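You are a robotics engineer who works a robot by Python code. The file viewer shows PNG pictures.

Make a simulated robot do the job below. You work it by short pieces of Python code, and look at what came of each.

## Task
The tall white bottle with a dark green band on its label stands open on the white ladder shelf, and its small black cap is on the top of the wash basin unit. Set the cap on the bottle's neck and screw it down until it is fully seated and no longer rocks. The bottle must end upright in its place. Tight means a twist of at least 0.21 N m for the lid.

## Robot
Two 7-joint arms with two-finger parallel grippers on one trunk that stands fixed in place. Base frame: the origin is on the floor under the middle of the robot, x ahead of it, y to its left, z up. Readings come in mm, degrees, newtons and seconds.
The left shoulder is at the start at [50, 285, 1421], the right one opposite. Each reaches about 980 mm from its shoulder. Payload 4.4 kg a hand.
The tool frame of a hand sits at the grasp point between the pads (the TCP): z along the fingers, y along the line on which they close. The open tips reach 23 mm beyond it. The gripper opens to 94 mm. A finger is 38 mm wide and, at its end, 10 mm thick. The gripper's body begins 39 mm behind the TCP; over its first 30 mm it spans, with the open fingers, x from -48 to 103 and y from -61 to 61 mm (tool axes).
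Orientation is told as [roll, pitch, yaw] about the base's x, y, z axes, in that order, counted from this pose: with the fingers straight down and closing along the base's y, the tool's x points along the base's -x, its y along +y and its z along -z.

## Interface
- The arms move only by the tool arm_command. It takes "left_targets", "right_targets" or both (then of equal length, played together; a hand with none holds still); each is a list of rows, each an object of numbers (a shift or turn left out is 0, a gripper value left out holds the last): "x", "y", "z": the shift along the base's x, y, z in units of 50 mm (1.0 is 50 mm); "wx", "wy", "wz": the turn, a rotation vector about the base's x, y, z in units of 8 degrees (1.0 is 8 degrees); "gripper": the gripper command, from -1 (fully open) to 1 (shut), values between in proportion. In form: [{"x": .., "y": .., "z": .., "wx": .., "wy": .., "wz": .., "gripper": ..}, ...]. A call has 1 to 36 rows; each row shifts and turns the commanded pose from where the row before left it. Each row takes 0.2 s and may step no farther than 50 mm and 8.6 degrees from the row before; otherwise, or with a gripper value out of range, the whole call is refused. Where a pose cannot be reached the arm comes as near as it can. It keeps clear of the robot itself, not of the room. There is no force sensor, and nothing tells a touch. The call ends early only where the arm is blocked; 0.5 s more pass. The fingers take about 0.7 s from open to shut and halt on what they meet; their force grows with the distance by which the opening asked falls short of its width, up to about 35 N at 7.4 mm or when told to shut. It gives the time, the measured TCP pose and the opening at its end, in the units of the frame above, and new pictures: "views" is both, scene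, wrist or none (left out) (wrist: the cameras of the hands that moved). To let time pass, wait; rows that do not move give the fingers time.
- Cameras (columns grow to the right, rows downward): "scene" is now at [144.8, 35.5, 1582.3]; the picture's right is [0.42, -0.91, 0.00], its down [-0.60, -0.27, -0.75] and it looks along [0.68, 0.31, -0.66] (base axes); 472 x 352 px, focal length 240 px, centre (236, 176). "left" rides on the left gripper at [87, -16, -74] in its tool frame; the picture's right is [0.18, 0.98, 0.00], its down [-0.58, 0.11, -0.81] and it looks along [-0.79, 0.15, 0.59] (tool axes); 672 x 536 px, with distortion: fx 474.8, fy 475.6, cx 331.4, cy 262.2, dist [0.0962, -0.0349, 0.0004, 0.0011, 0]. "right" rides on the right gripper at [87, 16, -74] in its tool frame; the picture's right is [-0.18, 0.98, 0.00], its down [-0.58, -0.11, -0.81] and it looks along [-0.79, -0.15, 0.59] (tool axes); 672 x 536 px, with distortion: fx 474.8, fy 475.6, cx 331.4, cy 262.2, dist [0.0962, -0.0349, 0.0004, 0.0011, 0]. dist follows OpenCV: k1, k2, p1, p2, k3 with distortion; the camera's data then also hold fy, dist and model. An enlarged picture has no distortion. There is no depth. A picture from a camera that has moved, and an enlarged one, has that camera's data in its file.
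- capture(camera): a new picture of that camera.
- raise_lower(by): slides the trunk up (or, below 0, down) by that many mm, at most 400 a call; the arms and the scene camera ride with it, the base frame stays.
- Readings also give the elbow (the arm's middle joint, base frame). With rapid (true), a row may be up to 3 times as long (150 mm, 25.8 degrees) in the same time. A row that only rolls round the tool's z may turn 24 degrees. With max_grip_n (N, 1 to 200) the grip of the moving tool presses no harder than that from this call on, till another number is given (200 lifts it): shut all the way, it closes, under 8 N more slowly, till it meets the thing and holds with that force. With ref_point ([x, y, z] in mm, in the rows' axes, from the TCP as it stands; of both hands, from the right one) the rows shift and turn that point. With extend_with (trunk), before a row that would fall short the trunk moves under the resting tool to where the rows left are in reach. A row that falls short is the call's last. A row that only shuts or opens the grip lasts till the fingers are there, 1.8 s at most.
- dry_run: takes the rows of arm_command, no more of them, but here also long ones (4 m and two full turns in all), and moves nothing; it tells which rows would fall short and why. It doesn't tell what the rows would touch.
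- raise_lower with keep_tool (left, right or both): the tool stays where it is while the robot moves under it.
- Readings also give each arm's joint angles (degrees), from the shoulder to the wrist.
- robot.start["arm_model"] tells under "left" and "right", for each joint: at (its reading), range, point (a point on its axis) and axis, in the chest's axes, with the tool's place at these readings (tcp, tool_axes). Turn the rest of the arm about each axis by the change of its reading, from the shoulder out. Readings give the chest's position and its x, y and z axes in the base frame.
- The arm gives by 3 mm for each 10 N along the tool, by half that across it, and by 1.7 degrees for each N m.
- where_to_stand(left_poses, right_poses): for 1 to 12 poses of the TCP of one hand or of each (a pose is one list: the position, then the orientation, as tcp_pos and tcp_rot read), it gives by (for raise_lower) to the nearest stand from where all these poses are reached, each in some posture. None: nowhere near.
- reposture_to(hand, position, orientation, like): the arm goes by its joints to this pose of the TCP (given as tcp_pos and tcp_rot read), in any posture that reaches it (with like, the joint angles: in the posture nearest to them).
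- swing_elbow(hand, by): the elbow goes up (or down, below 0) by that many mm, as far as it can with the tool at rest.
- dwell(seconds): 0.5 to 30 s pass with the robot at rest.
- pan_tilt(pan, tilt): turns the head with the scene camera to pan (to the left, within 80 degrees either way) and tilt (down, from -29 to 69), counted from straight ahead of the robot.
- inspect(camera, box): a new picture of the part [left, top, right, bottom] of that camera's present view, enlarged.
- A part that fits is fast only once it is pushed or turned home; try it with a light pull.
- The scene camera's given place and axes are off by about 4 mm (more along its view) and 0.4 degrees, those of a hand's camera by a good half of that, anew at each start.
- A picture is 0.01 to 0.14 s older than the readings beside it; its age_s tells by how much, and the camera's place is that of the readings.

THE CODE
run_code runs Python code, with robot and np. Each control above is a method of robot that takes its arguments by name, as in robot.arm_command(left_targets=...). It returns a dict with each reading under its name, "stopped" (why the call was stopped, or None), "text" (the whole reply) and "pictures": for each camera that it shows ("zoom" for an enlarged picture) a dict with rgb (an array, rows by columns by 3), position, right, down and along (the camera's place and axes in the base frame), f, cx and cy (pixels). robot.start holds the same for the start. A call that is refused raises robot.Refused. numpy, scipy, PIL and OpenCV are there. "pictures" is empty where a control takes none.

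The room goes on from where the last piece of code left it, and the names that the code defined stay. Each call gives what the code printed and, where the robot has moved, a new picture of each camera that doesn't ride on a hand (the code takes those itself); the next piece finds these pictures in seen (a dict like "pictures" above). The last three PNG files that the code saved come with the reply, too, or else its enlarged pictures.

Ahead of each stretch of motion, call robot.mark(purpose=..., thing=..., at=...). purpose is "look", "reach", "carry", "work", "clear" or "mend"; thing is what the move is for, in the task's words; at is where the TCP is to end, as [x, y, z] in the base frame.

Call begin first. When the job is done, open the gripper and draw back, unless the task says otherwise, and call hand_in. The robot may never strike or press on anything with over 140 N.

Request:
begin()

```text
The code runs in /workdir/runs/start0.
time: 0.0
left_tcp_pos: [442.7, 446.2, 1450.2]
left_tcp_rot: [0.1, 0.0, 0.0]
left_grip_width: 94.0
left_joint angles: [-11.2, 115.3, 26.1, 116.6, 118.1, -90.4, 34.9]
left_elbow: [102.6, 661.1, 1598.4]
right_tcp_pos: [428.2, -64.9, 1469.1]
right_tcp_rot: [0.0, 0.0, 0.0]
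right_grip_width: 94.2
right_joint angles: [107.4, 26.5, -77.3, 113.2, -67.1, 102.0, -89.0]
right_elbow: [414.7, -455.5, 1540.1]
trunk travel left (down, up): [-500.0, 63.0]
chest position: [0.8, -1.3, 1420.9]
chest axes: [[1.0, 0.0, 0.0], [0.0, 1.0, 0.0], [0.0, 0.0, 1.0]]
head pan, tilt: [24.7, 41.2]
at 0 s; pictures: scene
```

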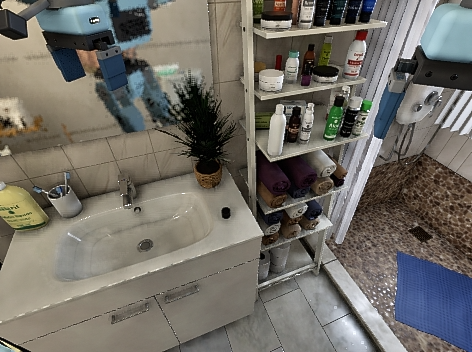

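```python
import json
print(robot.start.keys())
print(robot.start['text'])
print(json.dumps(robot.start['arm_model'],default=str))
from PIL import Image
def save(p,name):
    Image.fromarray(p['rgb']).save(name)
r=robot.inspect(camera='scene',box=[230,70,390,190]);print(r['text'])
save(r['pictures']['zoom'],'a.png')
Z1=r['pictures']['zoom']
r=robot.inspect(camera='scene',box=[186,180,266,240])
save(r['pictures']['zoom'],'b.png')
Z2=r['pictures']['zoom']
print({k:v for k,v in Z2.items() if k!='rgb'})
```

```text
dict_keys(['stopped', 'text', 'time', 'left_tcp_pos', 'left_tcp_rot', 'left_grip_width', 'left_joint angles', 'left_elbow', 'right_tcp_pos', 'right_tcp_rot', 'right_grip_width', 'right_joint angles', 'right_elbow', 'trunk travel left (down, up)', 'chest position', 'chest axes', 'head pan, tilt', 'pictures', 'arm_model'])
time: 0.0
left_tcp_pos: [442.7, 446.2, 1450.2]
left_tcp_rot: [0.1, 0.0, 0.0]
left_grip_width: 94.0
left_joint angles: [-11.2, 115.3, 26.1, 116.6, 118.1, -90.4, 34.9]
left_elbow: [102.6, 661.1, 1598.4]
right_tcp_pos: [428.2, -64.9, 1469.1]
right_tcp_rot: [0.0, 0.0, 0.0]
right_grip_width: 94.2
right_joint angles: [107.4, 26.5, -77.3, 113.2, -67.1, 102.0, -89.0]
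right_elbow: [414.7, -455.5, 1540.1]
trunk travel left (down, up): [-500.0, 63.0]
chest position: [0.8, -1.3, 1420.9]
chest axes: [[1.0, 0.0, 0.0], [0.0, 1.0, 0.0], [0.0, 0.0, 1.0]]
head pan, tilt: [24.7, 41.2]
{"left": {"at": [-11.19, 115.25, 26.11, 116.56, 118.1, -90.37, 34.92], "range": [[-66.0, 170.0], [-23.0, 147.0], [-147.0, 147.0], [2.0, 144.0], [-164.0, 164.0], [-115.0, 115.0], [-172.0, 172.0]], "point": [[50.0, 209.4, 0.0], [50.0, 285.0, 0.0], [60.4, 399.0, 52.7], [103.9, 661.1, 180.1], [219.0, 602.4, 190.3], [442.0, 446.7, 192.0], [442.0, 446.7, 137.0]], "axis": [[0.0, -1.0, 0.0], [0.981, 0.0, -0.1941], [-0.0828, -0.9045, -0.4185], [0.2741, 0.383, -0.8821], [-0.82, 0.5723, -0.0063], [-0.5723, -0.82, 0.0], [0.0, -0.0001, 1.0]], "slides": [false, false, false, false, false, false, false], "tcp": [442.0, 446.7, 30.0], "tool_axes": [[-1.0, -0.0001, 0.0], [-0.0001, 1.0, 0.0001], [0.0, 0.0001, -1.0]]}, "right": {"at": [107.42, 26.5, -77.25, 113.21, -67.1, 101.97, -89.05], "range": [[-66.0, 170.0], [-23.0, 147.0], [-147.0, 147.0], [2.0, 144.0], [-164.0, 164.0], [-115.0, 115.0], [-172.0, 172.0]], "point": [[50.0, -209.4, 0.0], [50.0, -285.0, 0.0], [157.6, -341.2, 33.8], [415.6, -454.9, 119.3], [432.1, -331.1, 153.5], [427.8, -65.0, 210.0], [427.8, -65.0, 155.0]], "axis": [[0.0, -1.0, 0.0], [0.2993, 0.0, -0.9541], [0.8539, -0.4462, 0.2679], [-0.3859, -0.1975, 0.9012], [-0.0156, 0.9781, 0.2077], [-0.9999, -0.016, 0.0001], [-0.0001, 0.0004, -1.0]], "slides": [false, false, false, false, false, false, false], "tcp": [427.8, -65.0, 48.0], "tool_axes": [[-1.0, 0.0006, 0.0001], [0.0006, 1.0, 0.0004], [-0.0001, 0.0004, -1.0]]}}
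2.93 times; it has an f, cx and cy of its own
{'position': array([ 144.8,   35.5, 1582.3]), 'right': array([ 0.4173, -0.9088,  0.    ]), 'down': array([-0.5981, -0.2746, -0.7529]), 'along': array([ 0.6842,  0.3142, -0.6581]), 'f': 1409.6, 'cx': 294.7, 'cy': -23.5, 'age_s': 0.106}
at 0 s; pictures: a.png, b.png
```

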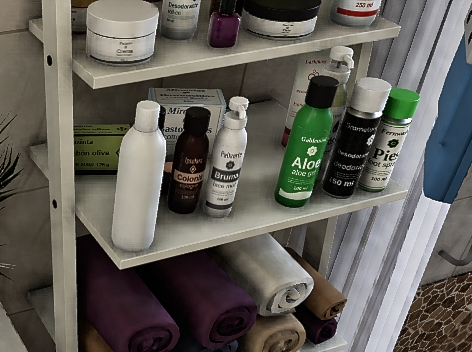

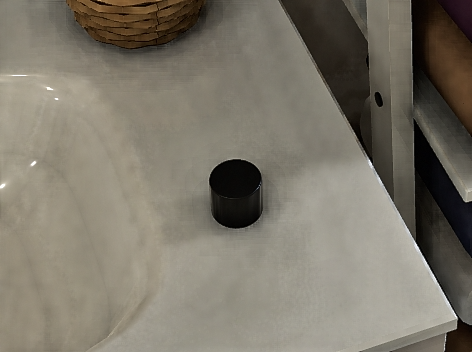

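```python
def zoom(cam,box,name=None,sc=2):
    r=robot.inspect(camera=cam,box=box)
    p=r['pictures']['zoom']
    if name:
        im=Image.fromarray(p['rgb']); im=im.resize((im.width*sc,im.height*sc),Image.LANCZOS); im.save(name)
    return p
Za=zoom('scene',[245,0,395,112],'a.png')
Zb=zoom('scene',[250,95,330,165],'b.png')
Zc=zoom('scene',[305,80,385,150],'c.png')
```

```text
at 0 s; pictures: a.png, b.png, c.png
```

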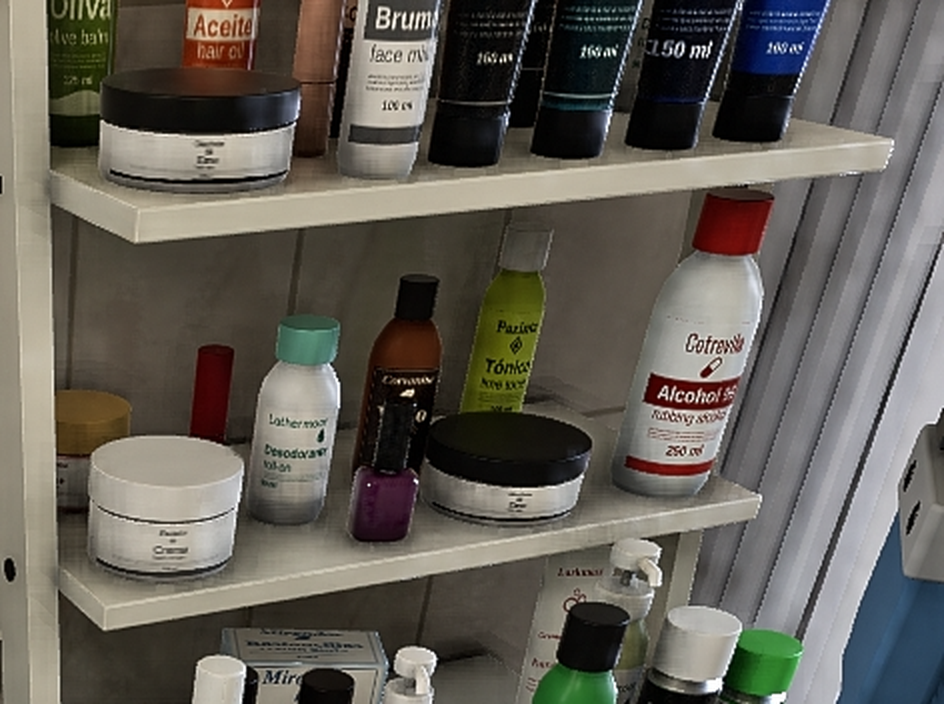

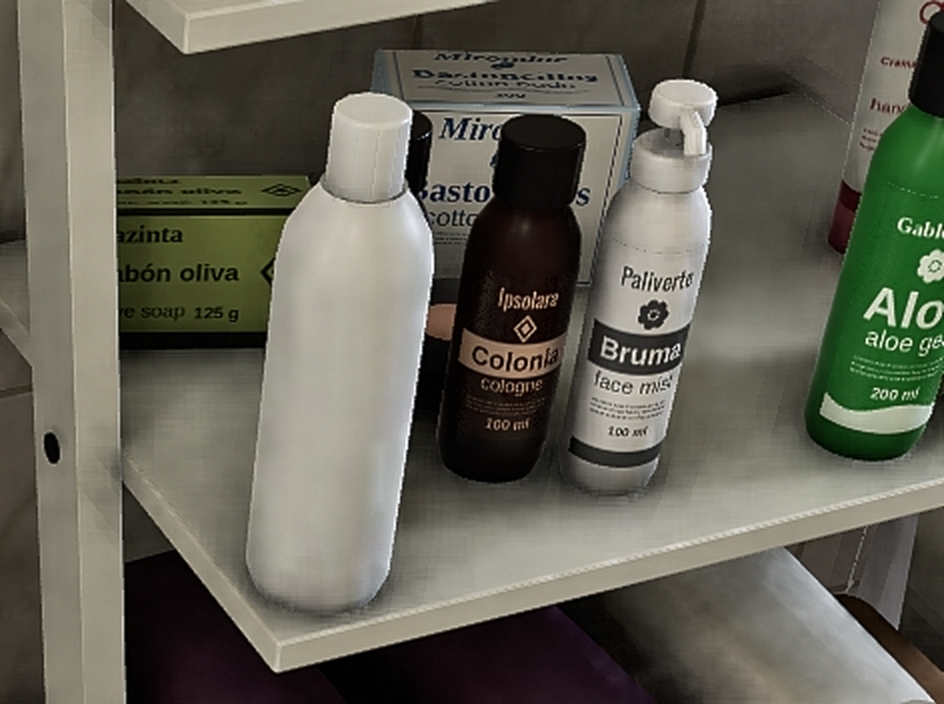

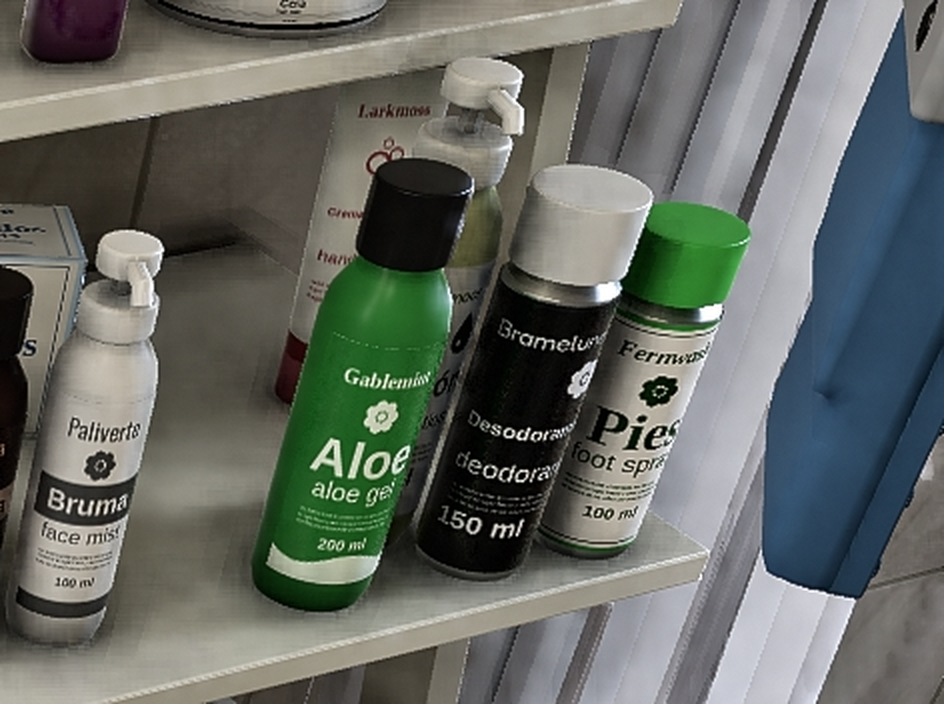

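```python
S0=robot.start['pictures']['scene']
robot.mark(purpose='look',thing='tall white bottle with a dark green band',at=[442.7,446.2,1450.2])
r=robot.pan_tilt(pan=12,tilt=8)
print(r['text'])
S1=r['pictures']['scene']
print({k:v for k,v in S1.items() if k!='rgb'})
```

```text
time: 1.4
left_tcp_pos: [442.7, 446.2, 1450.2]
left_tcp_rot: [0.1, 0.0, 0.0]
left_grip_width: 94.0
left_joint angles: [-11.2, 115.3, 26.1, 116.6, 118.1, -90.4, 34.9]
left_elbow: [102.6, 661.1, 1598.4]
right_tcp_pos: [428.2, -64.9, 1469.1]
right_tcp_rot: [0.0, 0.0, 0.0]
right_grip_width: 94.2
right_joint angles: [107.4, 26.5, -77.3, 113.2, -67.1, 102.0, -89.0]
right_elbow: [414.7, -455.5, 1540.1]
trunk travel left (down, up): [-500.0, 63.0]
chest position: [0.8, -1.3, 1420.9]
chest axes: [[1.0, 0.0, 0.0], [0.0, 1.0, 0.0], [0.0, 0.0, 1.0]]
head pan, tilt: [12.1, 8.0]
{'position': array([ 159.2,   19.6, 1635.6]), 'right': array([ 0.2092, -0.9779,  0.    ]), 'down': array([-0.1366, -0.0292, -0.9902]), 'along': array([ 0.9683,  0.2072, -0.1397]), 'f': 240.3, 'cx': 236.0, 'cy': 176.0, 'age_s': 0.097}
at 1 s; pictures: scene
```

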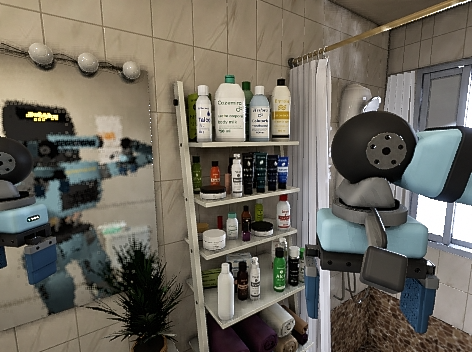

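```python
Za=zoom('scene',[170,60,310,165],'a.png')
Zb=zoom('scene',[180,70,260,150],'b.png')
Zc=zoom('scene',[230,70,310,150],'c.png')
```

```text
at 1 s; pictures: a.png, b.png, c.png
```

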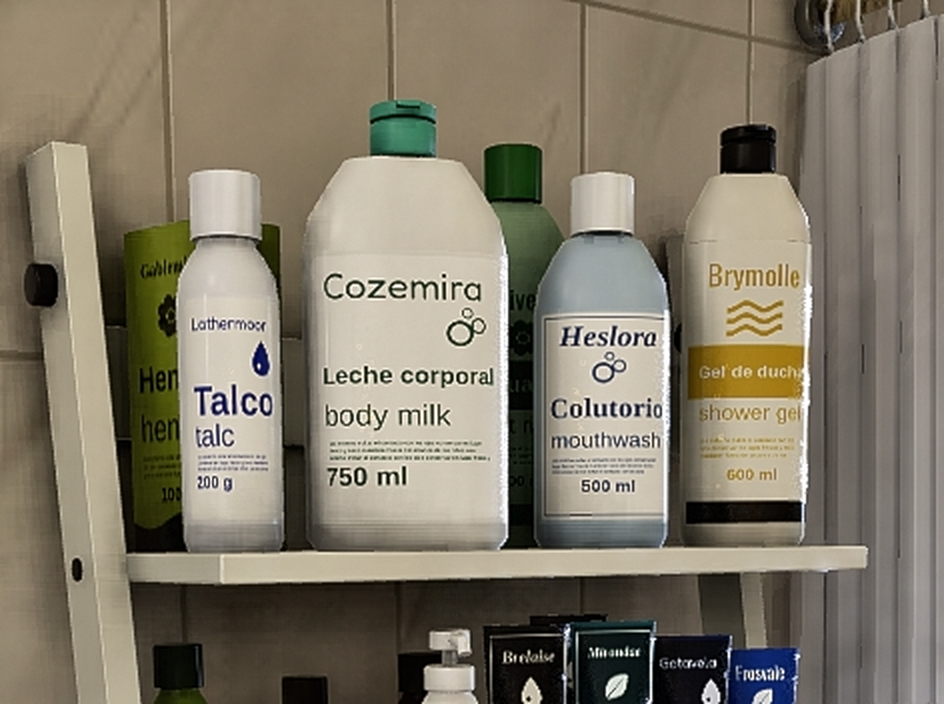

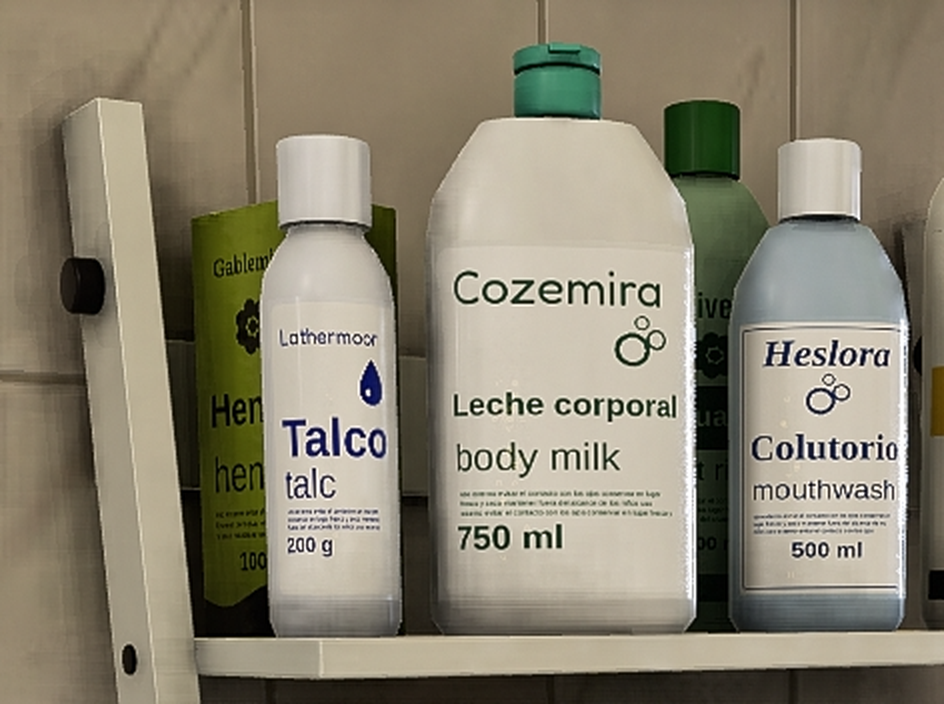

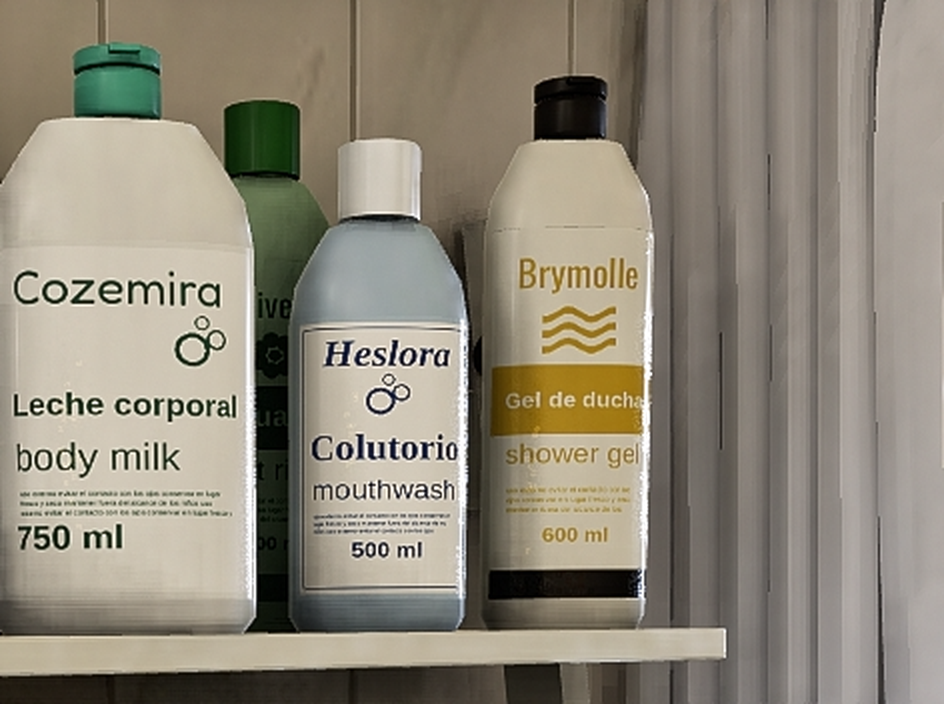

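```python
Za=zoom('scene',[185,245,290,330],'a.png')
Zb=zoom('scene',[200,255,260,300],'b.png')
Zc=zoom('scene',[180,140,310,240],'c.png')
```

```text
at 1 s; pictures: a.png, b.png, c.png
```

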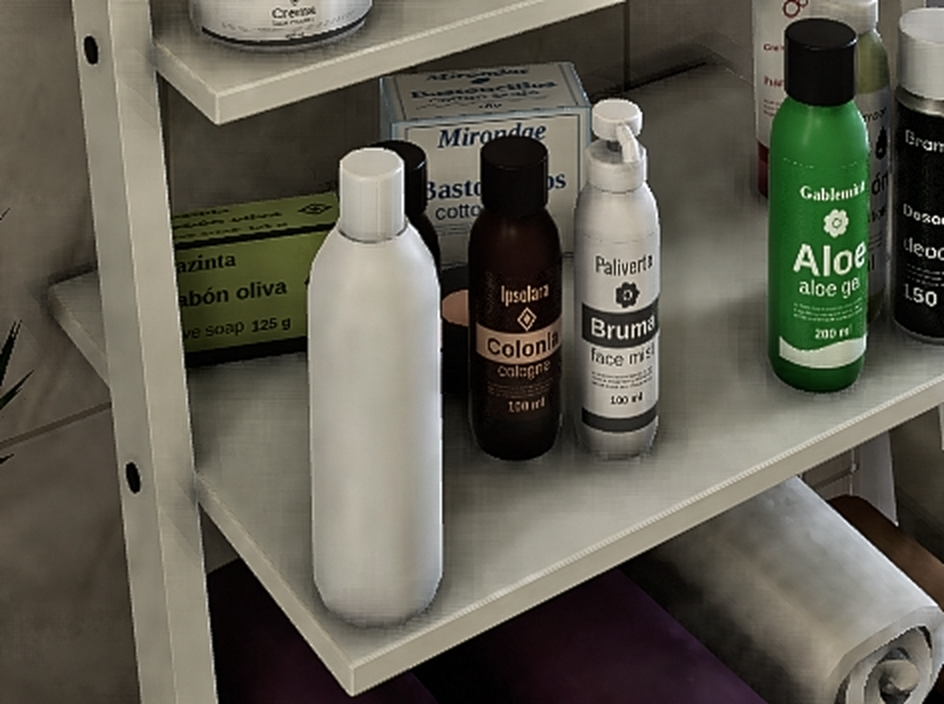

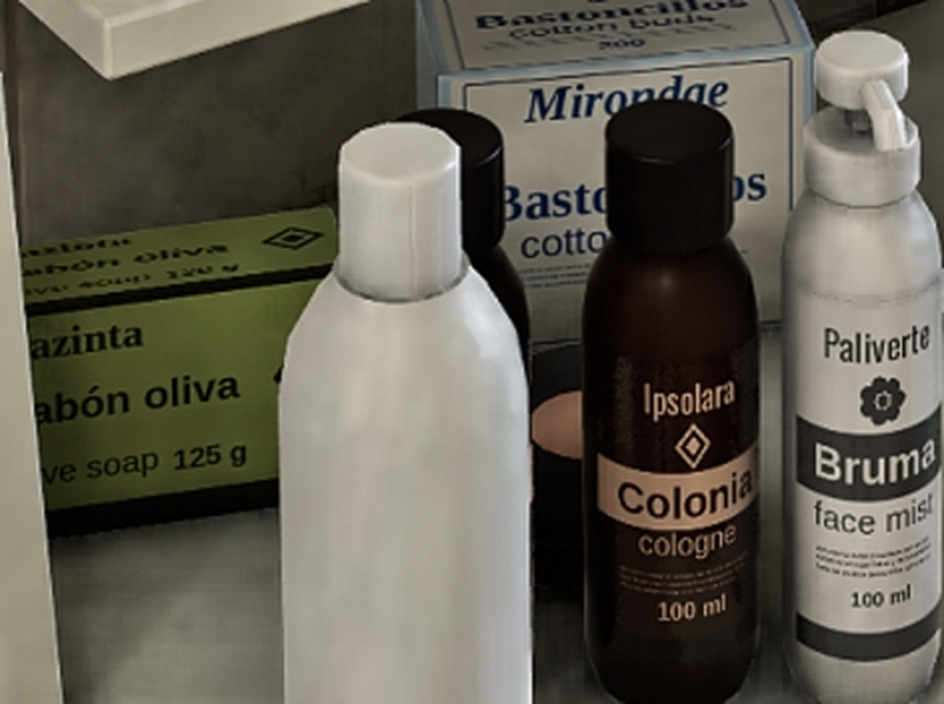

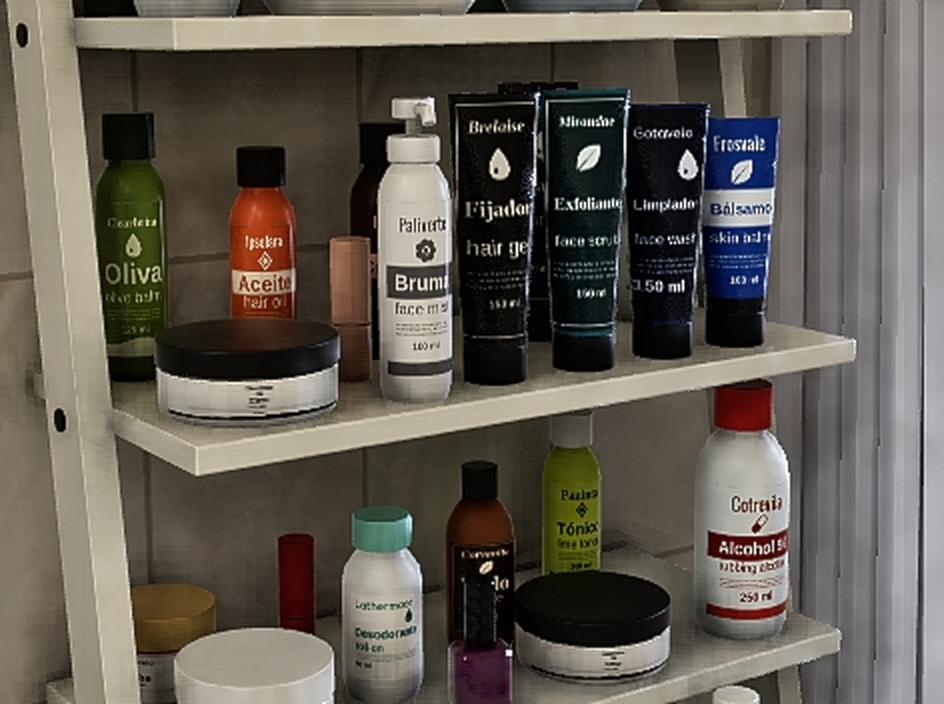

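```python
L0=robot.capture(camera='left')['pictures']['left']
R0=robot.capture(camera='right')['pictures']['right']
save(L0,'a.png');save(R0,'b.png')
for p in (L0,R0): print({k:v for k,v in p.items() if k!='rgb'})
```

```text
{'position': array([ 355.5,  431.7, 1525.7]), 'right': array([-0.1847,  0.9828,  0.0011]), 'down': array([0.5823, 0.1085, 0.8058]), 'along': array([ 0.7917,  0.1494, -0.5923]), 'f': 474.8, 'cx': 331.4, 'cy': 262.2, 'fy': 475.6, 'dist': array([ 0.0962, -0.0349,  0.0004,  0.0011,  0.    ]), 'model': 'radial', 'age_s': 0.106}
{'position': array([ 339.8,  -48.9, 1542.7]), 'right': array([ 1.861e-01,  9.825e-01, -7.000e-04]), 'down': array([ 0.5809, -0.1094,  0.8065]), 'along': array([ 0.7923, -0.1505, -0.5912]), 'f': 474.8, 'cx': 331.4, 'cy': 262.2, 'fy': 475.6, 'dist': array([ 0.0962, -0.0349,  0.0004,  0.0011,  0.    ]), 'model': 'radial', 'age_s': 0.109}
at 1 s; pictures: a.png, b.png
```

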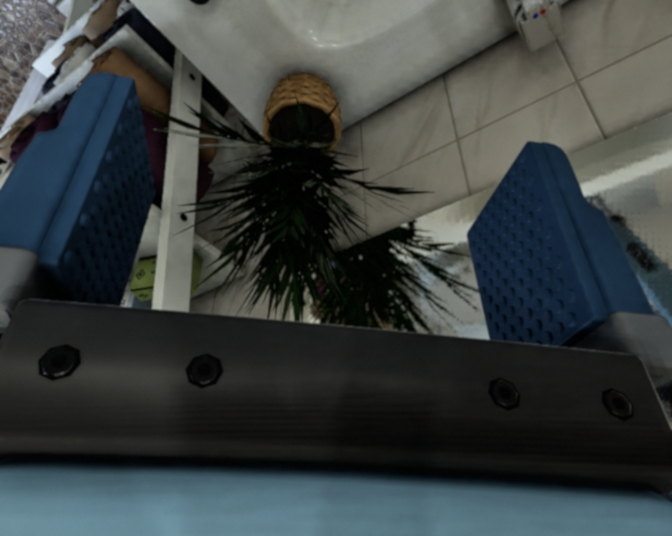

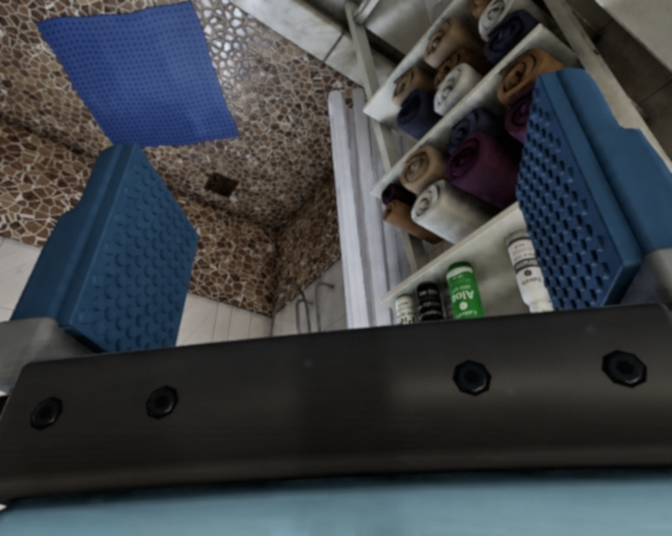

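```python
import cv2
from scipy.spatial.transform import Rotation as Rot
np.set_printoptions(precision=1,suppress=True)
def ray(p,u,v):
    fy=p.get('fy',p['f'])
    if p.get('dist') is not None:
        K=np.array([[p['f'],0,p['cx']],[0,fy,p['cy']],[0,0,1]])
        x,y=cv2.undistortPoints(np.array([[[u,v]]],float),K,np.array(p['dist']))[0,0]
    else:
        x=(u-p['cx'])/p['f'];y=(v-p['cy'])/fy
    d=np.array(p['along'])+x*np.array(p['right'])+y*np.array(p['down'])
    return np.array(p['position'],float),d/np.linalg.norm(d)
def proj(p,X):
    X=np.atleast_2d(X).astype(float)-p['position']
    c=np.stack([X@p['right'],X@p['down'],X@p['along']],1)
    x=c[:,0]/c[:,2];y=c[:,1]/c[:,2]
    if p.get('dist') is not None:
        k1,k2,p1,p2,k3=p['dist'];r2=x*x+y*y;s=1+k1*r2+k2*r2**2+k3*r2**3
        x,y=x*s+2*p1*x*y+p2*(r2+2*x*x),y*s+p1*(r2+2*y*y)+2*p2*x*y
    return np.squeeze(np.stack([p['cx']+p['f']*x,p['cy']+p.get('fy',p['f'])*y],1))
def tri(*rs):
    A=np.zeros((3,3));b=np.zeros(3)
    for o,d in rs:
        M=np.eye(3)-np.outer(d,d);A+=M;b+=M@o
    X=np.linalg.solve(A,b)
    return X,[round(float(np.linalg.norm(np.cross(X-o,d))),1) for o,d in rs]
def atz(r,z):
    o,d=r;return o+d*(z-o[2])/d[2]
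# cap
print('cap',tri(ray(Z2,236,178),ray(L0,200,-3)))
# shelf front right corner (top)
print('shelf FR',tri(ray(Z1,408,191),ray(R0,382,300)))
print('aloe base',tri(ray(Z1,293,198),ray(R0,459,269)))
print('shelf FL',tri(ray(Z1,120,260),ray(Za,354/2,657/2)))
print('neck top',tri(ray(Z1,148,105),ray(Zb,399/2,154/2)))
ZR=zoom('right',[360,180,560,330],'a.png')
ZL=zoom('left',[110,0,330,165],'b.png')
ZL2=zoom('left',[100,150,300,310],'c.png')
```

```text
cap (array([684. , 323.3, 876.7]), [3.0, 3.0])
shelf FR (array([1053.4,  -92.4, 1106.4]), [2.6, 2.6])
aloe base (array([1009.8,   38.8, 1087.3]), [1.8, 1.8])
shelf FL (array([ 855.1,  215.5, 1037.2]), [3.7, 3.7])
neck top (array([ 848.1,  204.2, 1252.4]), [2.7, 2.7])
at 1 s; pictures: a.png, b.png, c.png
```

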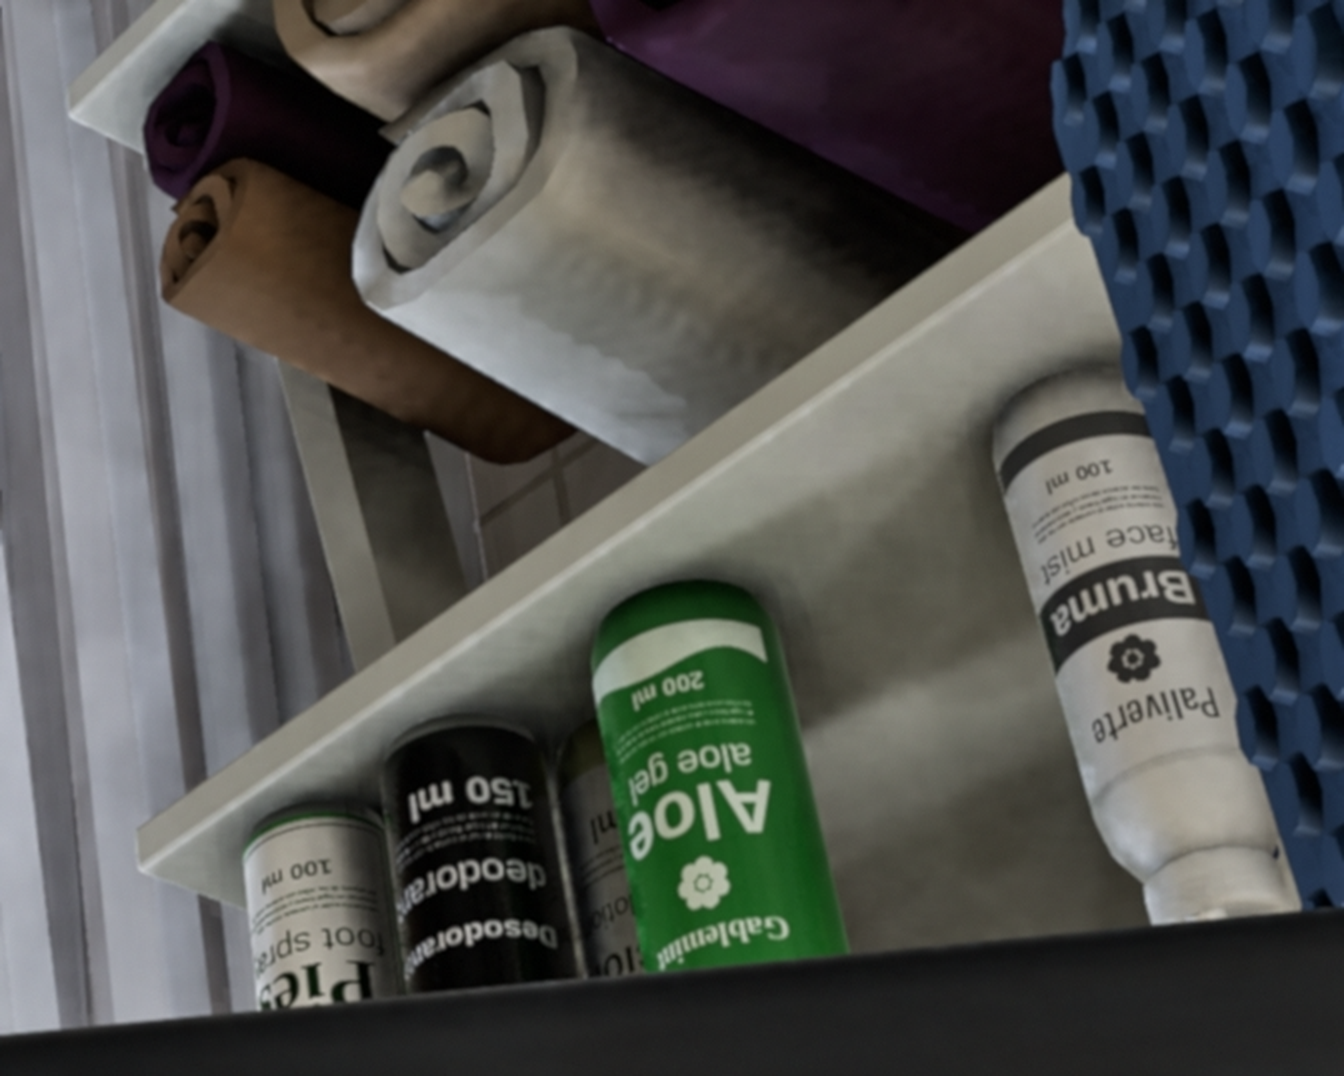

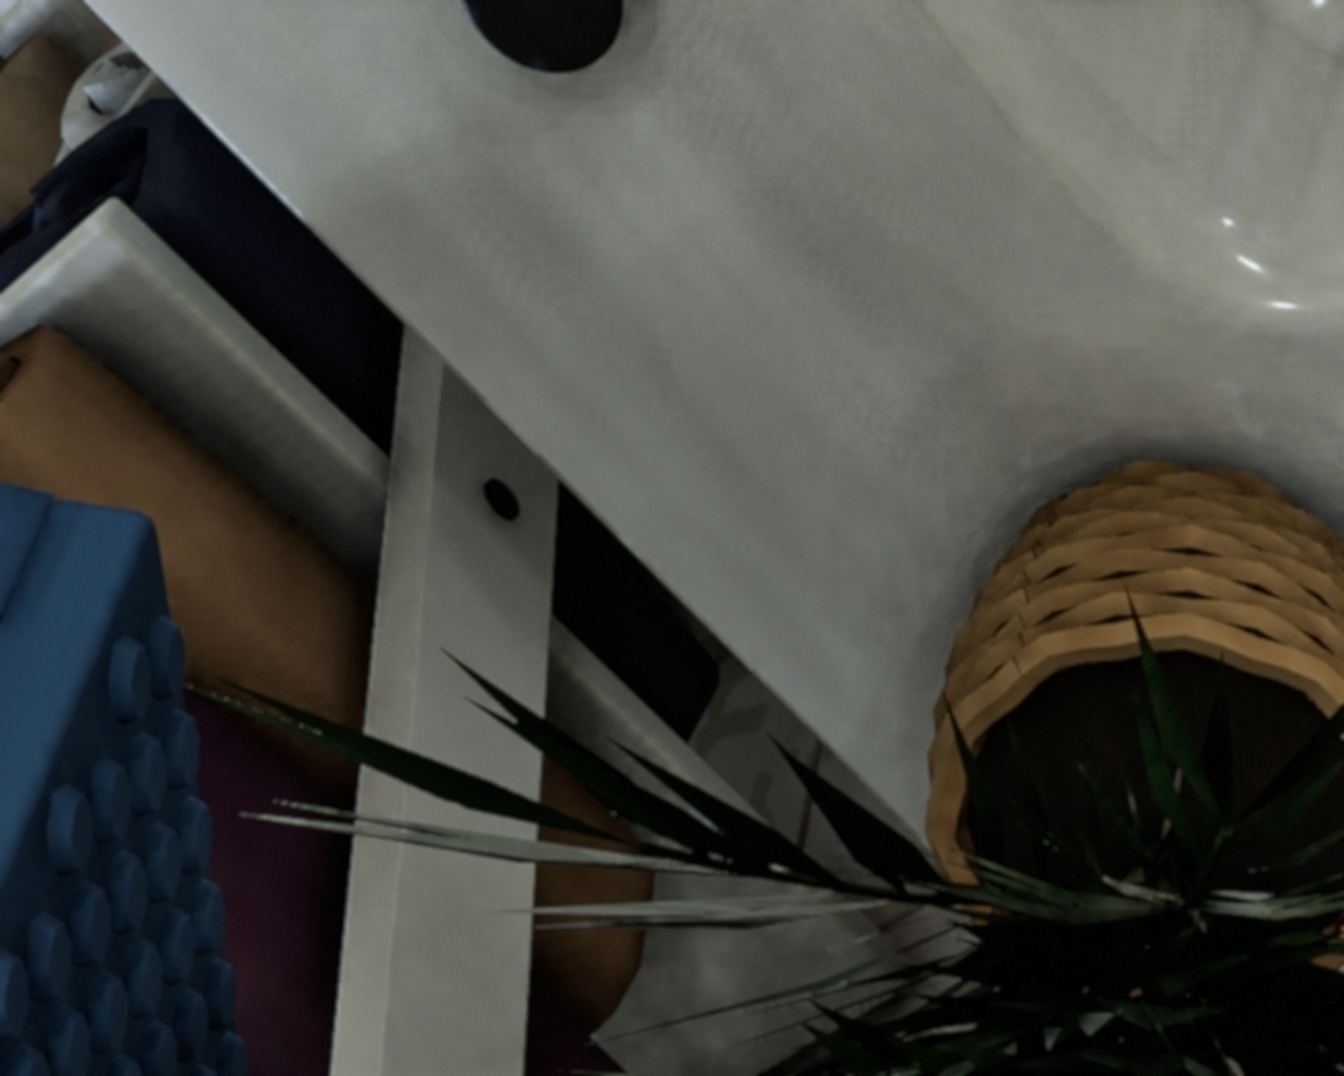

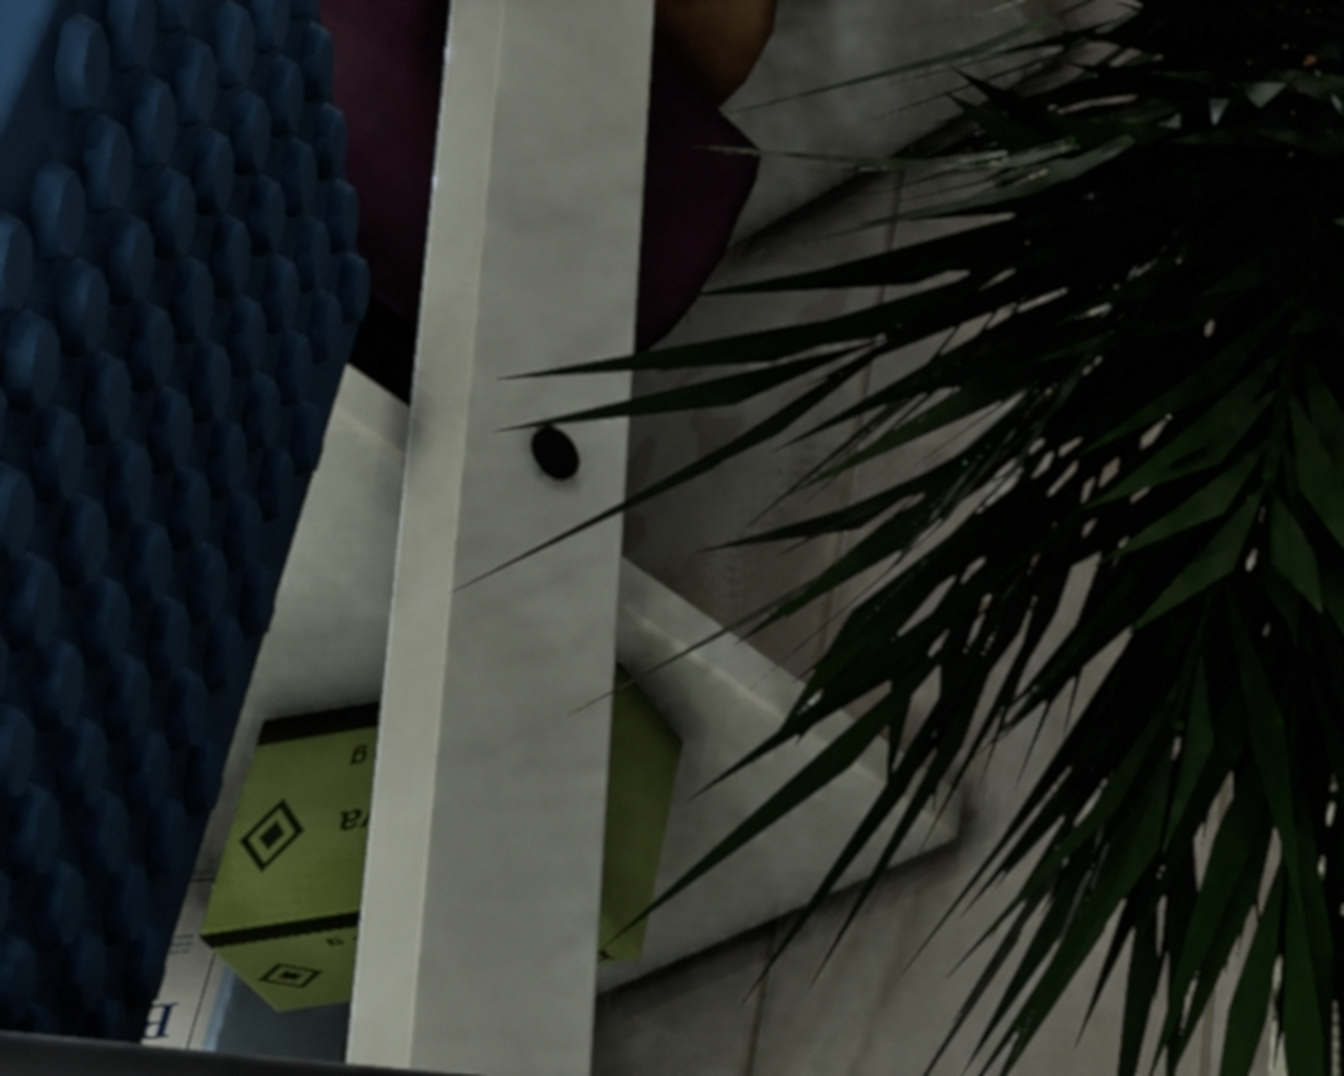

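```python
print('screw3',tri(ray(Z1,55,205),ray(ZL2,555/2,452/2),ray(Za,133/2,477/2)))
print('screw2',tri(ray(Z2,379,99),ray(ZL,501/2,499/2)))
print('shelf FR',tri(ray(Z1,408,191),ray(ZR,141/2,868/2)))
print('aloe flower',tri(ray(Z1,313,151),ray(ZR,704/2,882/2),ray(Za,836/2,221/2)))
print('bruma flower',tri(ray(Z1,228,165),ray(ZR,1133/2,658/2),ray(Za,626/2,293/2)))
print('soap corner',tri(ray(Za,335/2,193/2),ray(ZL2,279/2,1010/2)))
for z in (1080,1090,1100,1110):
    print(z,'FL',atz(ray(Z1,120,260),z),atz(ray(Za,354/2,657/2),z),'FR',atz(ray(Z1,408,191),z),atz(ray(ZR,141/2,868/2),z), atz(ray(ZR,1075/2,225/2),z))
Image.fromarray(S0['rgb']).resize((1416,1056),Image.LANCZOS).save('a.png')
Image.fromarray(Z1['rgb']).resize((1416,1056),Image.LANCZOS).save('b.png')
```

```text
screw3 (array([ 890.4,  321.4, 1073.8]), [3.6, 1.4, 2.8])
screw2 (array([856.8, 290.8, 799.2]), [0.6, 0.6])
shelf FR (array([1113.8, -100.1, 1075.5]), [1.9, 1.9])
aloe flower (array([ 991.5,   31.1, 1167.5]), [2.1, 1.6, 2.8])
bruma flower (array([ 935.4,  117.9, 1156.3]), [3.7, 1.4, 4.0])
soap corner (array([1018.9,  264.5, 1140.8]), [0.4, 0.4])
1080 FL [ 799.8  205.  1080. ] [ 805.  198. 1080.] FR [1108.   -97.9 1080. ] [1103.8 -100.8 1080. ] [ 883.8  116.9 1080. ]
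1090 FL [ 786.8  201.6 1090. ] [ 793.4  194.7 1090. ] FR [1088.8  -95.3 1090. ] [1087.3  -99.7 1090. ] [ 872.1  113.3 1090. ]
1100 FL [ 773.7  198.2 1100. ] [ 781.8  191.5 1100. ] FR [1069.6  -92.6 1100. ] [1070.8  -98.6 1100. ] [ 860.3  109.7 1100. ]
1110 FL [ 760.7  194.8 1110. ] [ 770.1  188.3 1110. ] FR [1050.5  -90.  1110. ] [1054.3  -97.5 1110. ] [ 848.5  106.2 1110. ]
at 1 s; pictures: a.png, b.png
```

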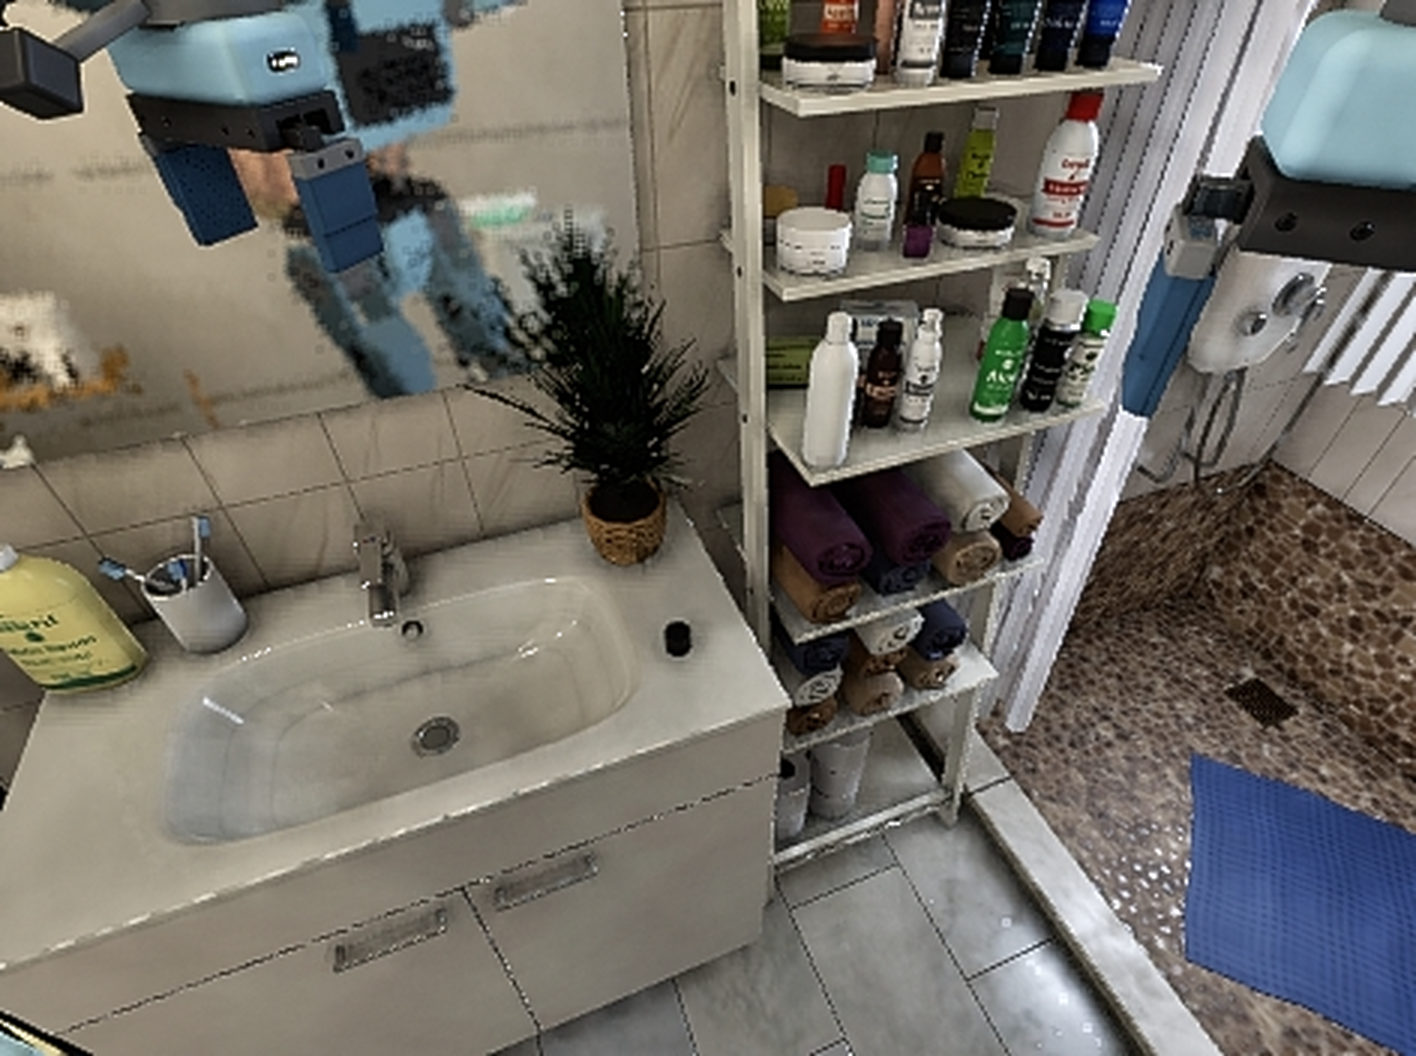

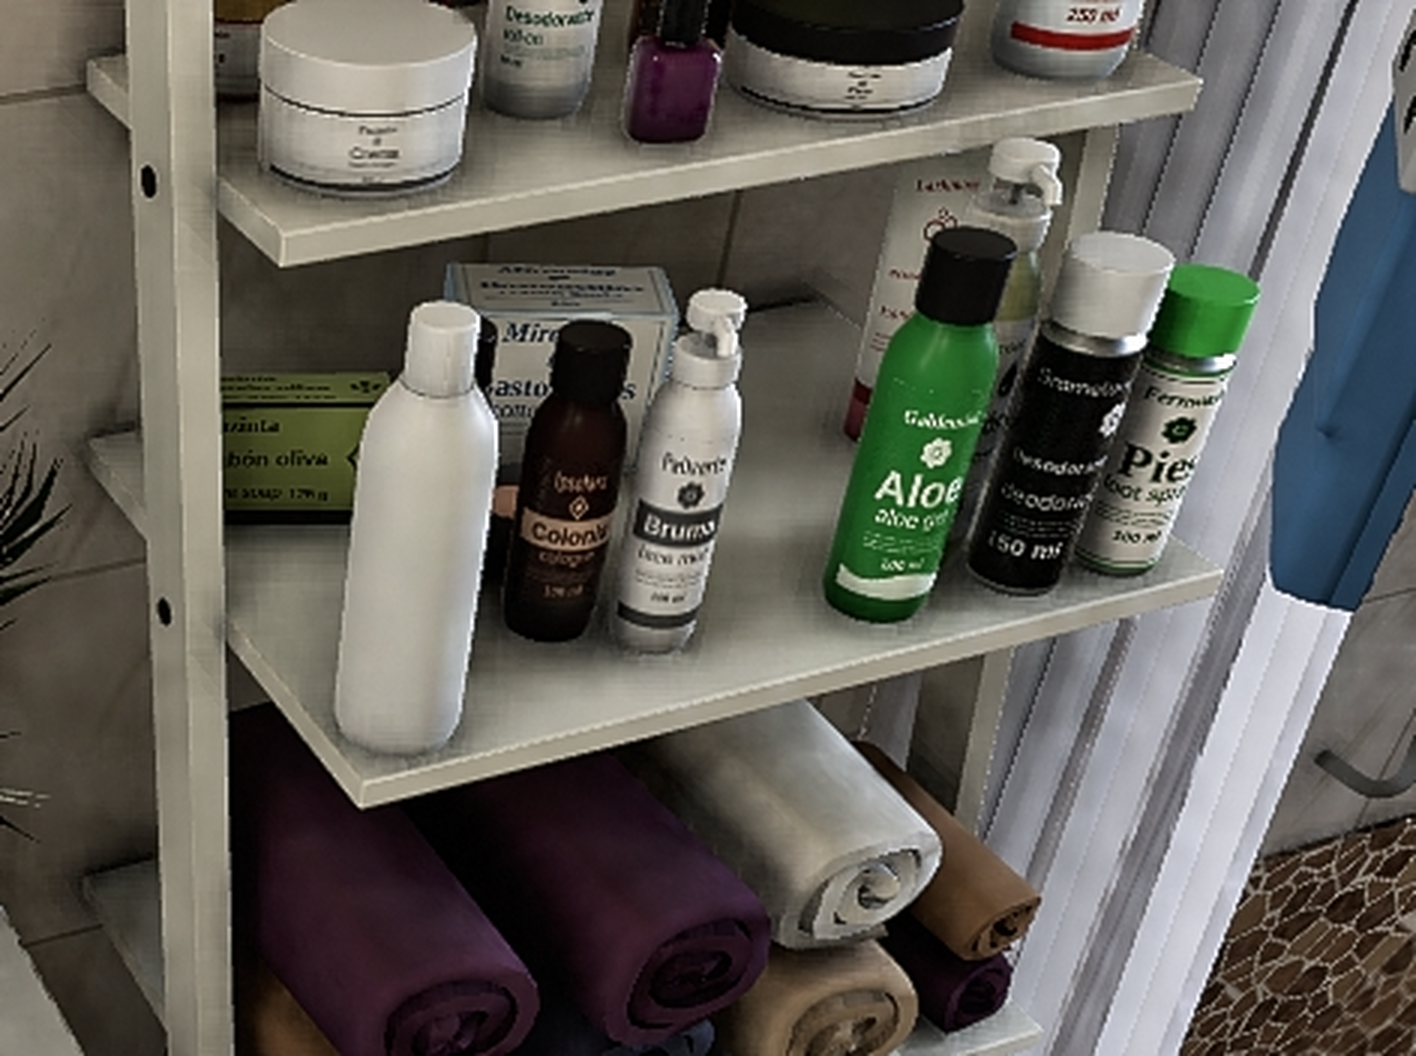

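```python
zs=1083
def z1(u,v): return ray(Z1,u/3,v/3)
FL=atz(z1(362,781),zs);FR=atz(z1(1222,573),zs)
e=(FR-FL)/np.linalg.norm(FR-FL); n=np.array([-e[1],e[0],0])
print(FL,FR,e*100,n*100,np.degrees(np.arctan2(n[1],n[0])))
def sh(X): return np.array([(X-FL)@e,(X-FL)@n,X[2]])
def atplane(r,P,N):
    o,d=r;return o+d*((P-o)@N)/(d@N)
U=atplane(z1(282,235),FL,e);print('upper corner',U,sh(U), sh(atplane(z1(282,267),FL,e)))
for nm,uv in dict(bottle=(398,718),colonia=(549,612),bruma=(655,622),aloe=(874,590)).items():
    X=atz(z1(*uv),zs+6);print(nm,X,sh(X))
B=atz(z1(398,718),zs+6)
o,d=z1(445,319); t=((B-o)[:2]@d[:2])/(d[:2]@d[:2]);print('neck top',o+t*d)
print('post',sh(np.array([890.4,321.4,1073.8])))
for z in (840,850,860):
    print(z,'counter corner',atz(ray(Z2,456,320),z),'cap front bottom',atz(ray(Z2,237,228),z))
im=np.clip((Z2['rgb'][140:245,185:290]/255.)**0.5*255,0,255).astype(np.uint8)
Image.fromarray(im).resize((945,945),Image.BICUBIC).save('a.png')
im=np.clip((ZL['rgb'][0:60,215:335]/255.)**0.5*255,0,255).astype(np.uint8)
Image.fromarray(im).resize((1080,540),Image.BICUBIC).save('b.png')
```

```text
[ 795.6  203.  1083. ] [1101.9  -96.3 1083. ] [ 71.5 -69.9   0. ] [69.9 71.5  0. ] 45.65298088392579
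upper corner [ 866.4  275.5 1263.1] [  -0.   101.3 1263.1] [   0.    99.5 1251.5]
bottle [ 833.7  201.2 1089. ] [  28.5   25.3 1089. ]
colonia [ 935.7  166.3 1089. ] [ 125.9   71.7 1089. ]
bruma [ 946.9  123.3 1089. ] [ 164.    48.7 1089. ]
aloe [1012.    42.3 1089. ] [ 267.1   36.4 1089. ]
neck top [ 833.3  202.8 1258.4]
post [ -14.9  150.9 1073.8]
840 counter corner [661.9 161.9 840. ] cap front bottom [669.8 318.8 840. ]
850 counter corner [654.9 160.2 850. ] cap front bottom [662.7 315.  850. ]
860 counter corner [647.9 158.5 860. ] cap front bottom [655.6 311.1 860. ]
at 1 s; pictures: a.png, b.png
```

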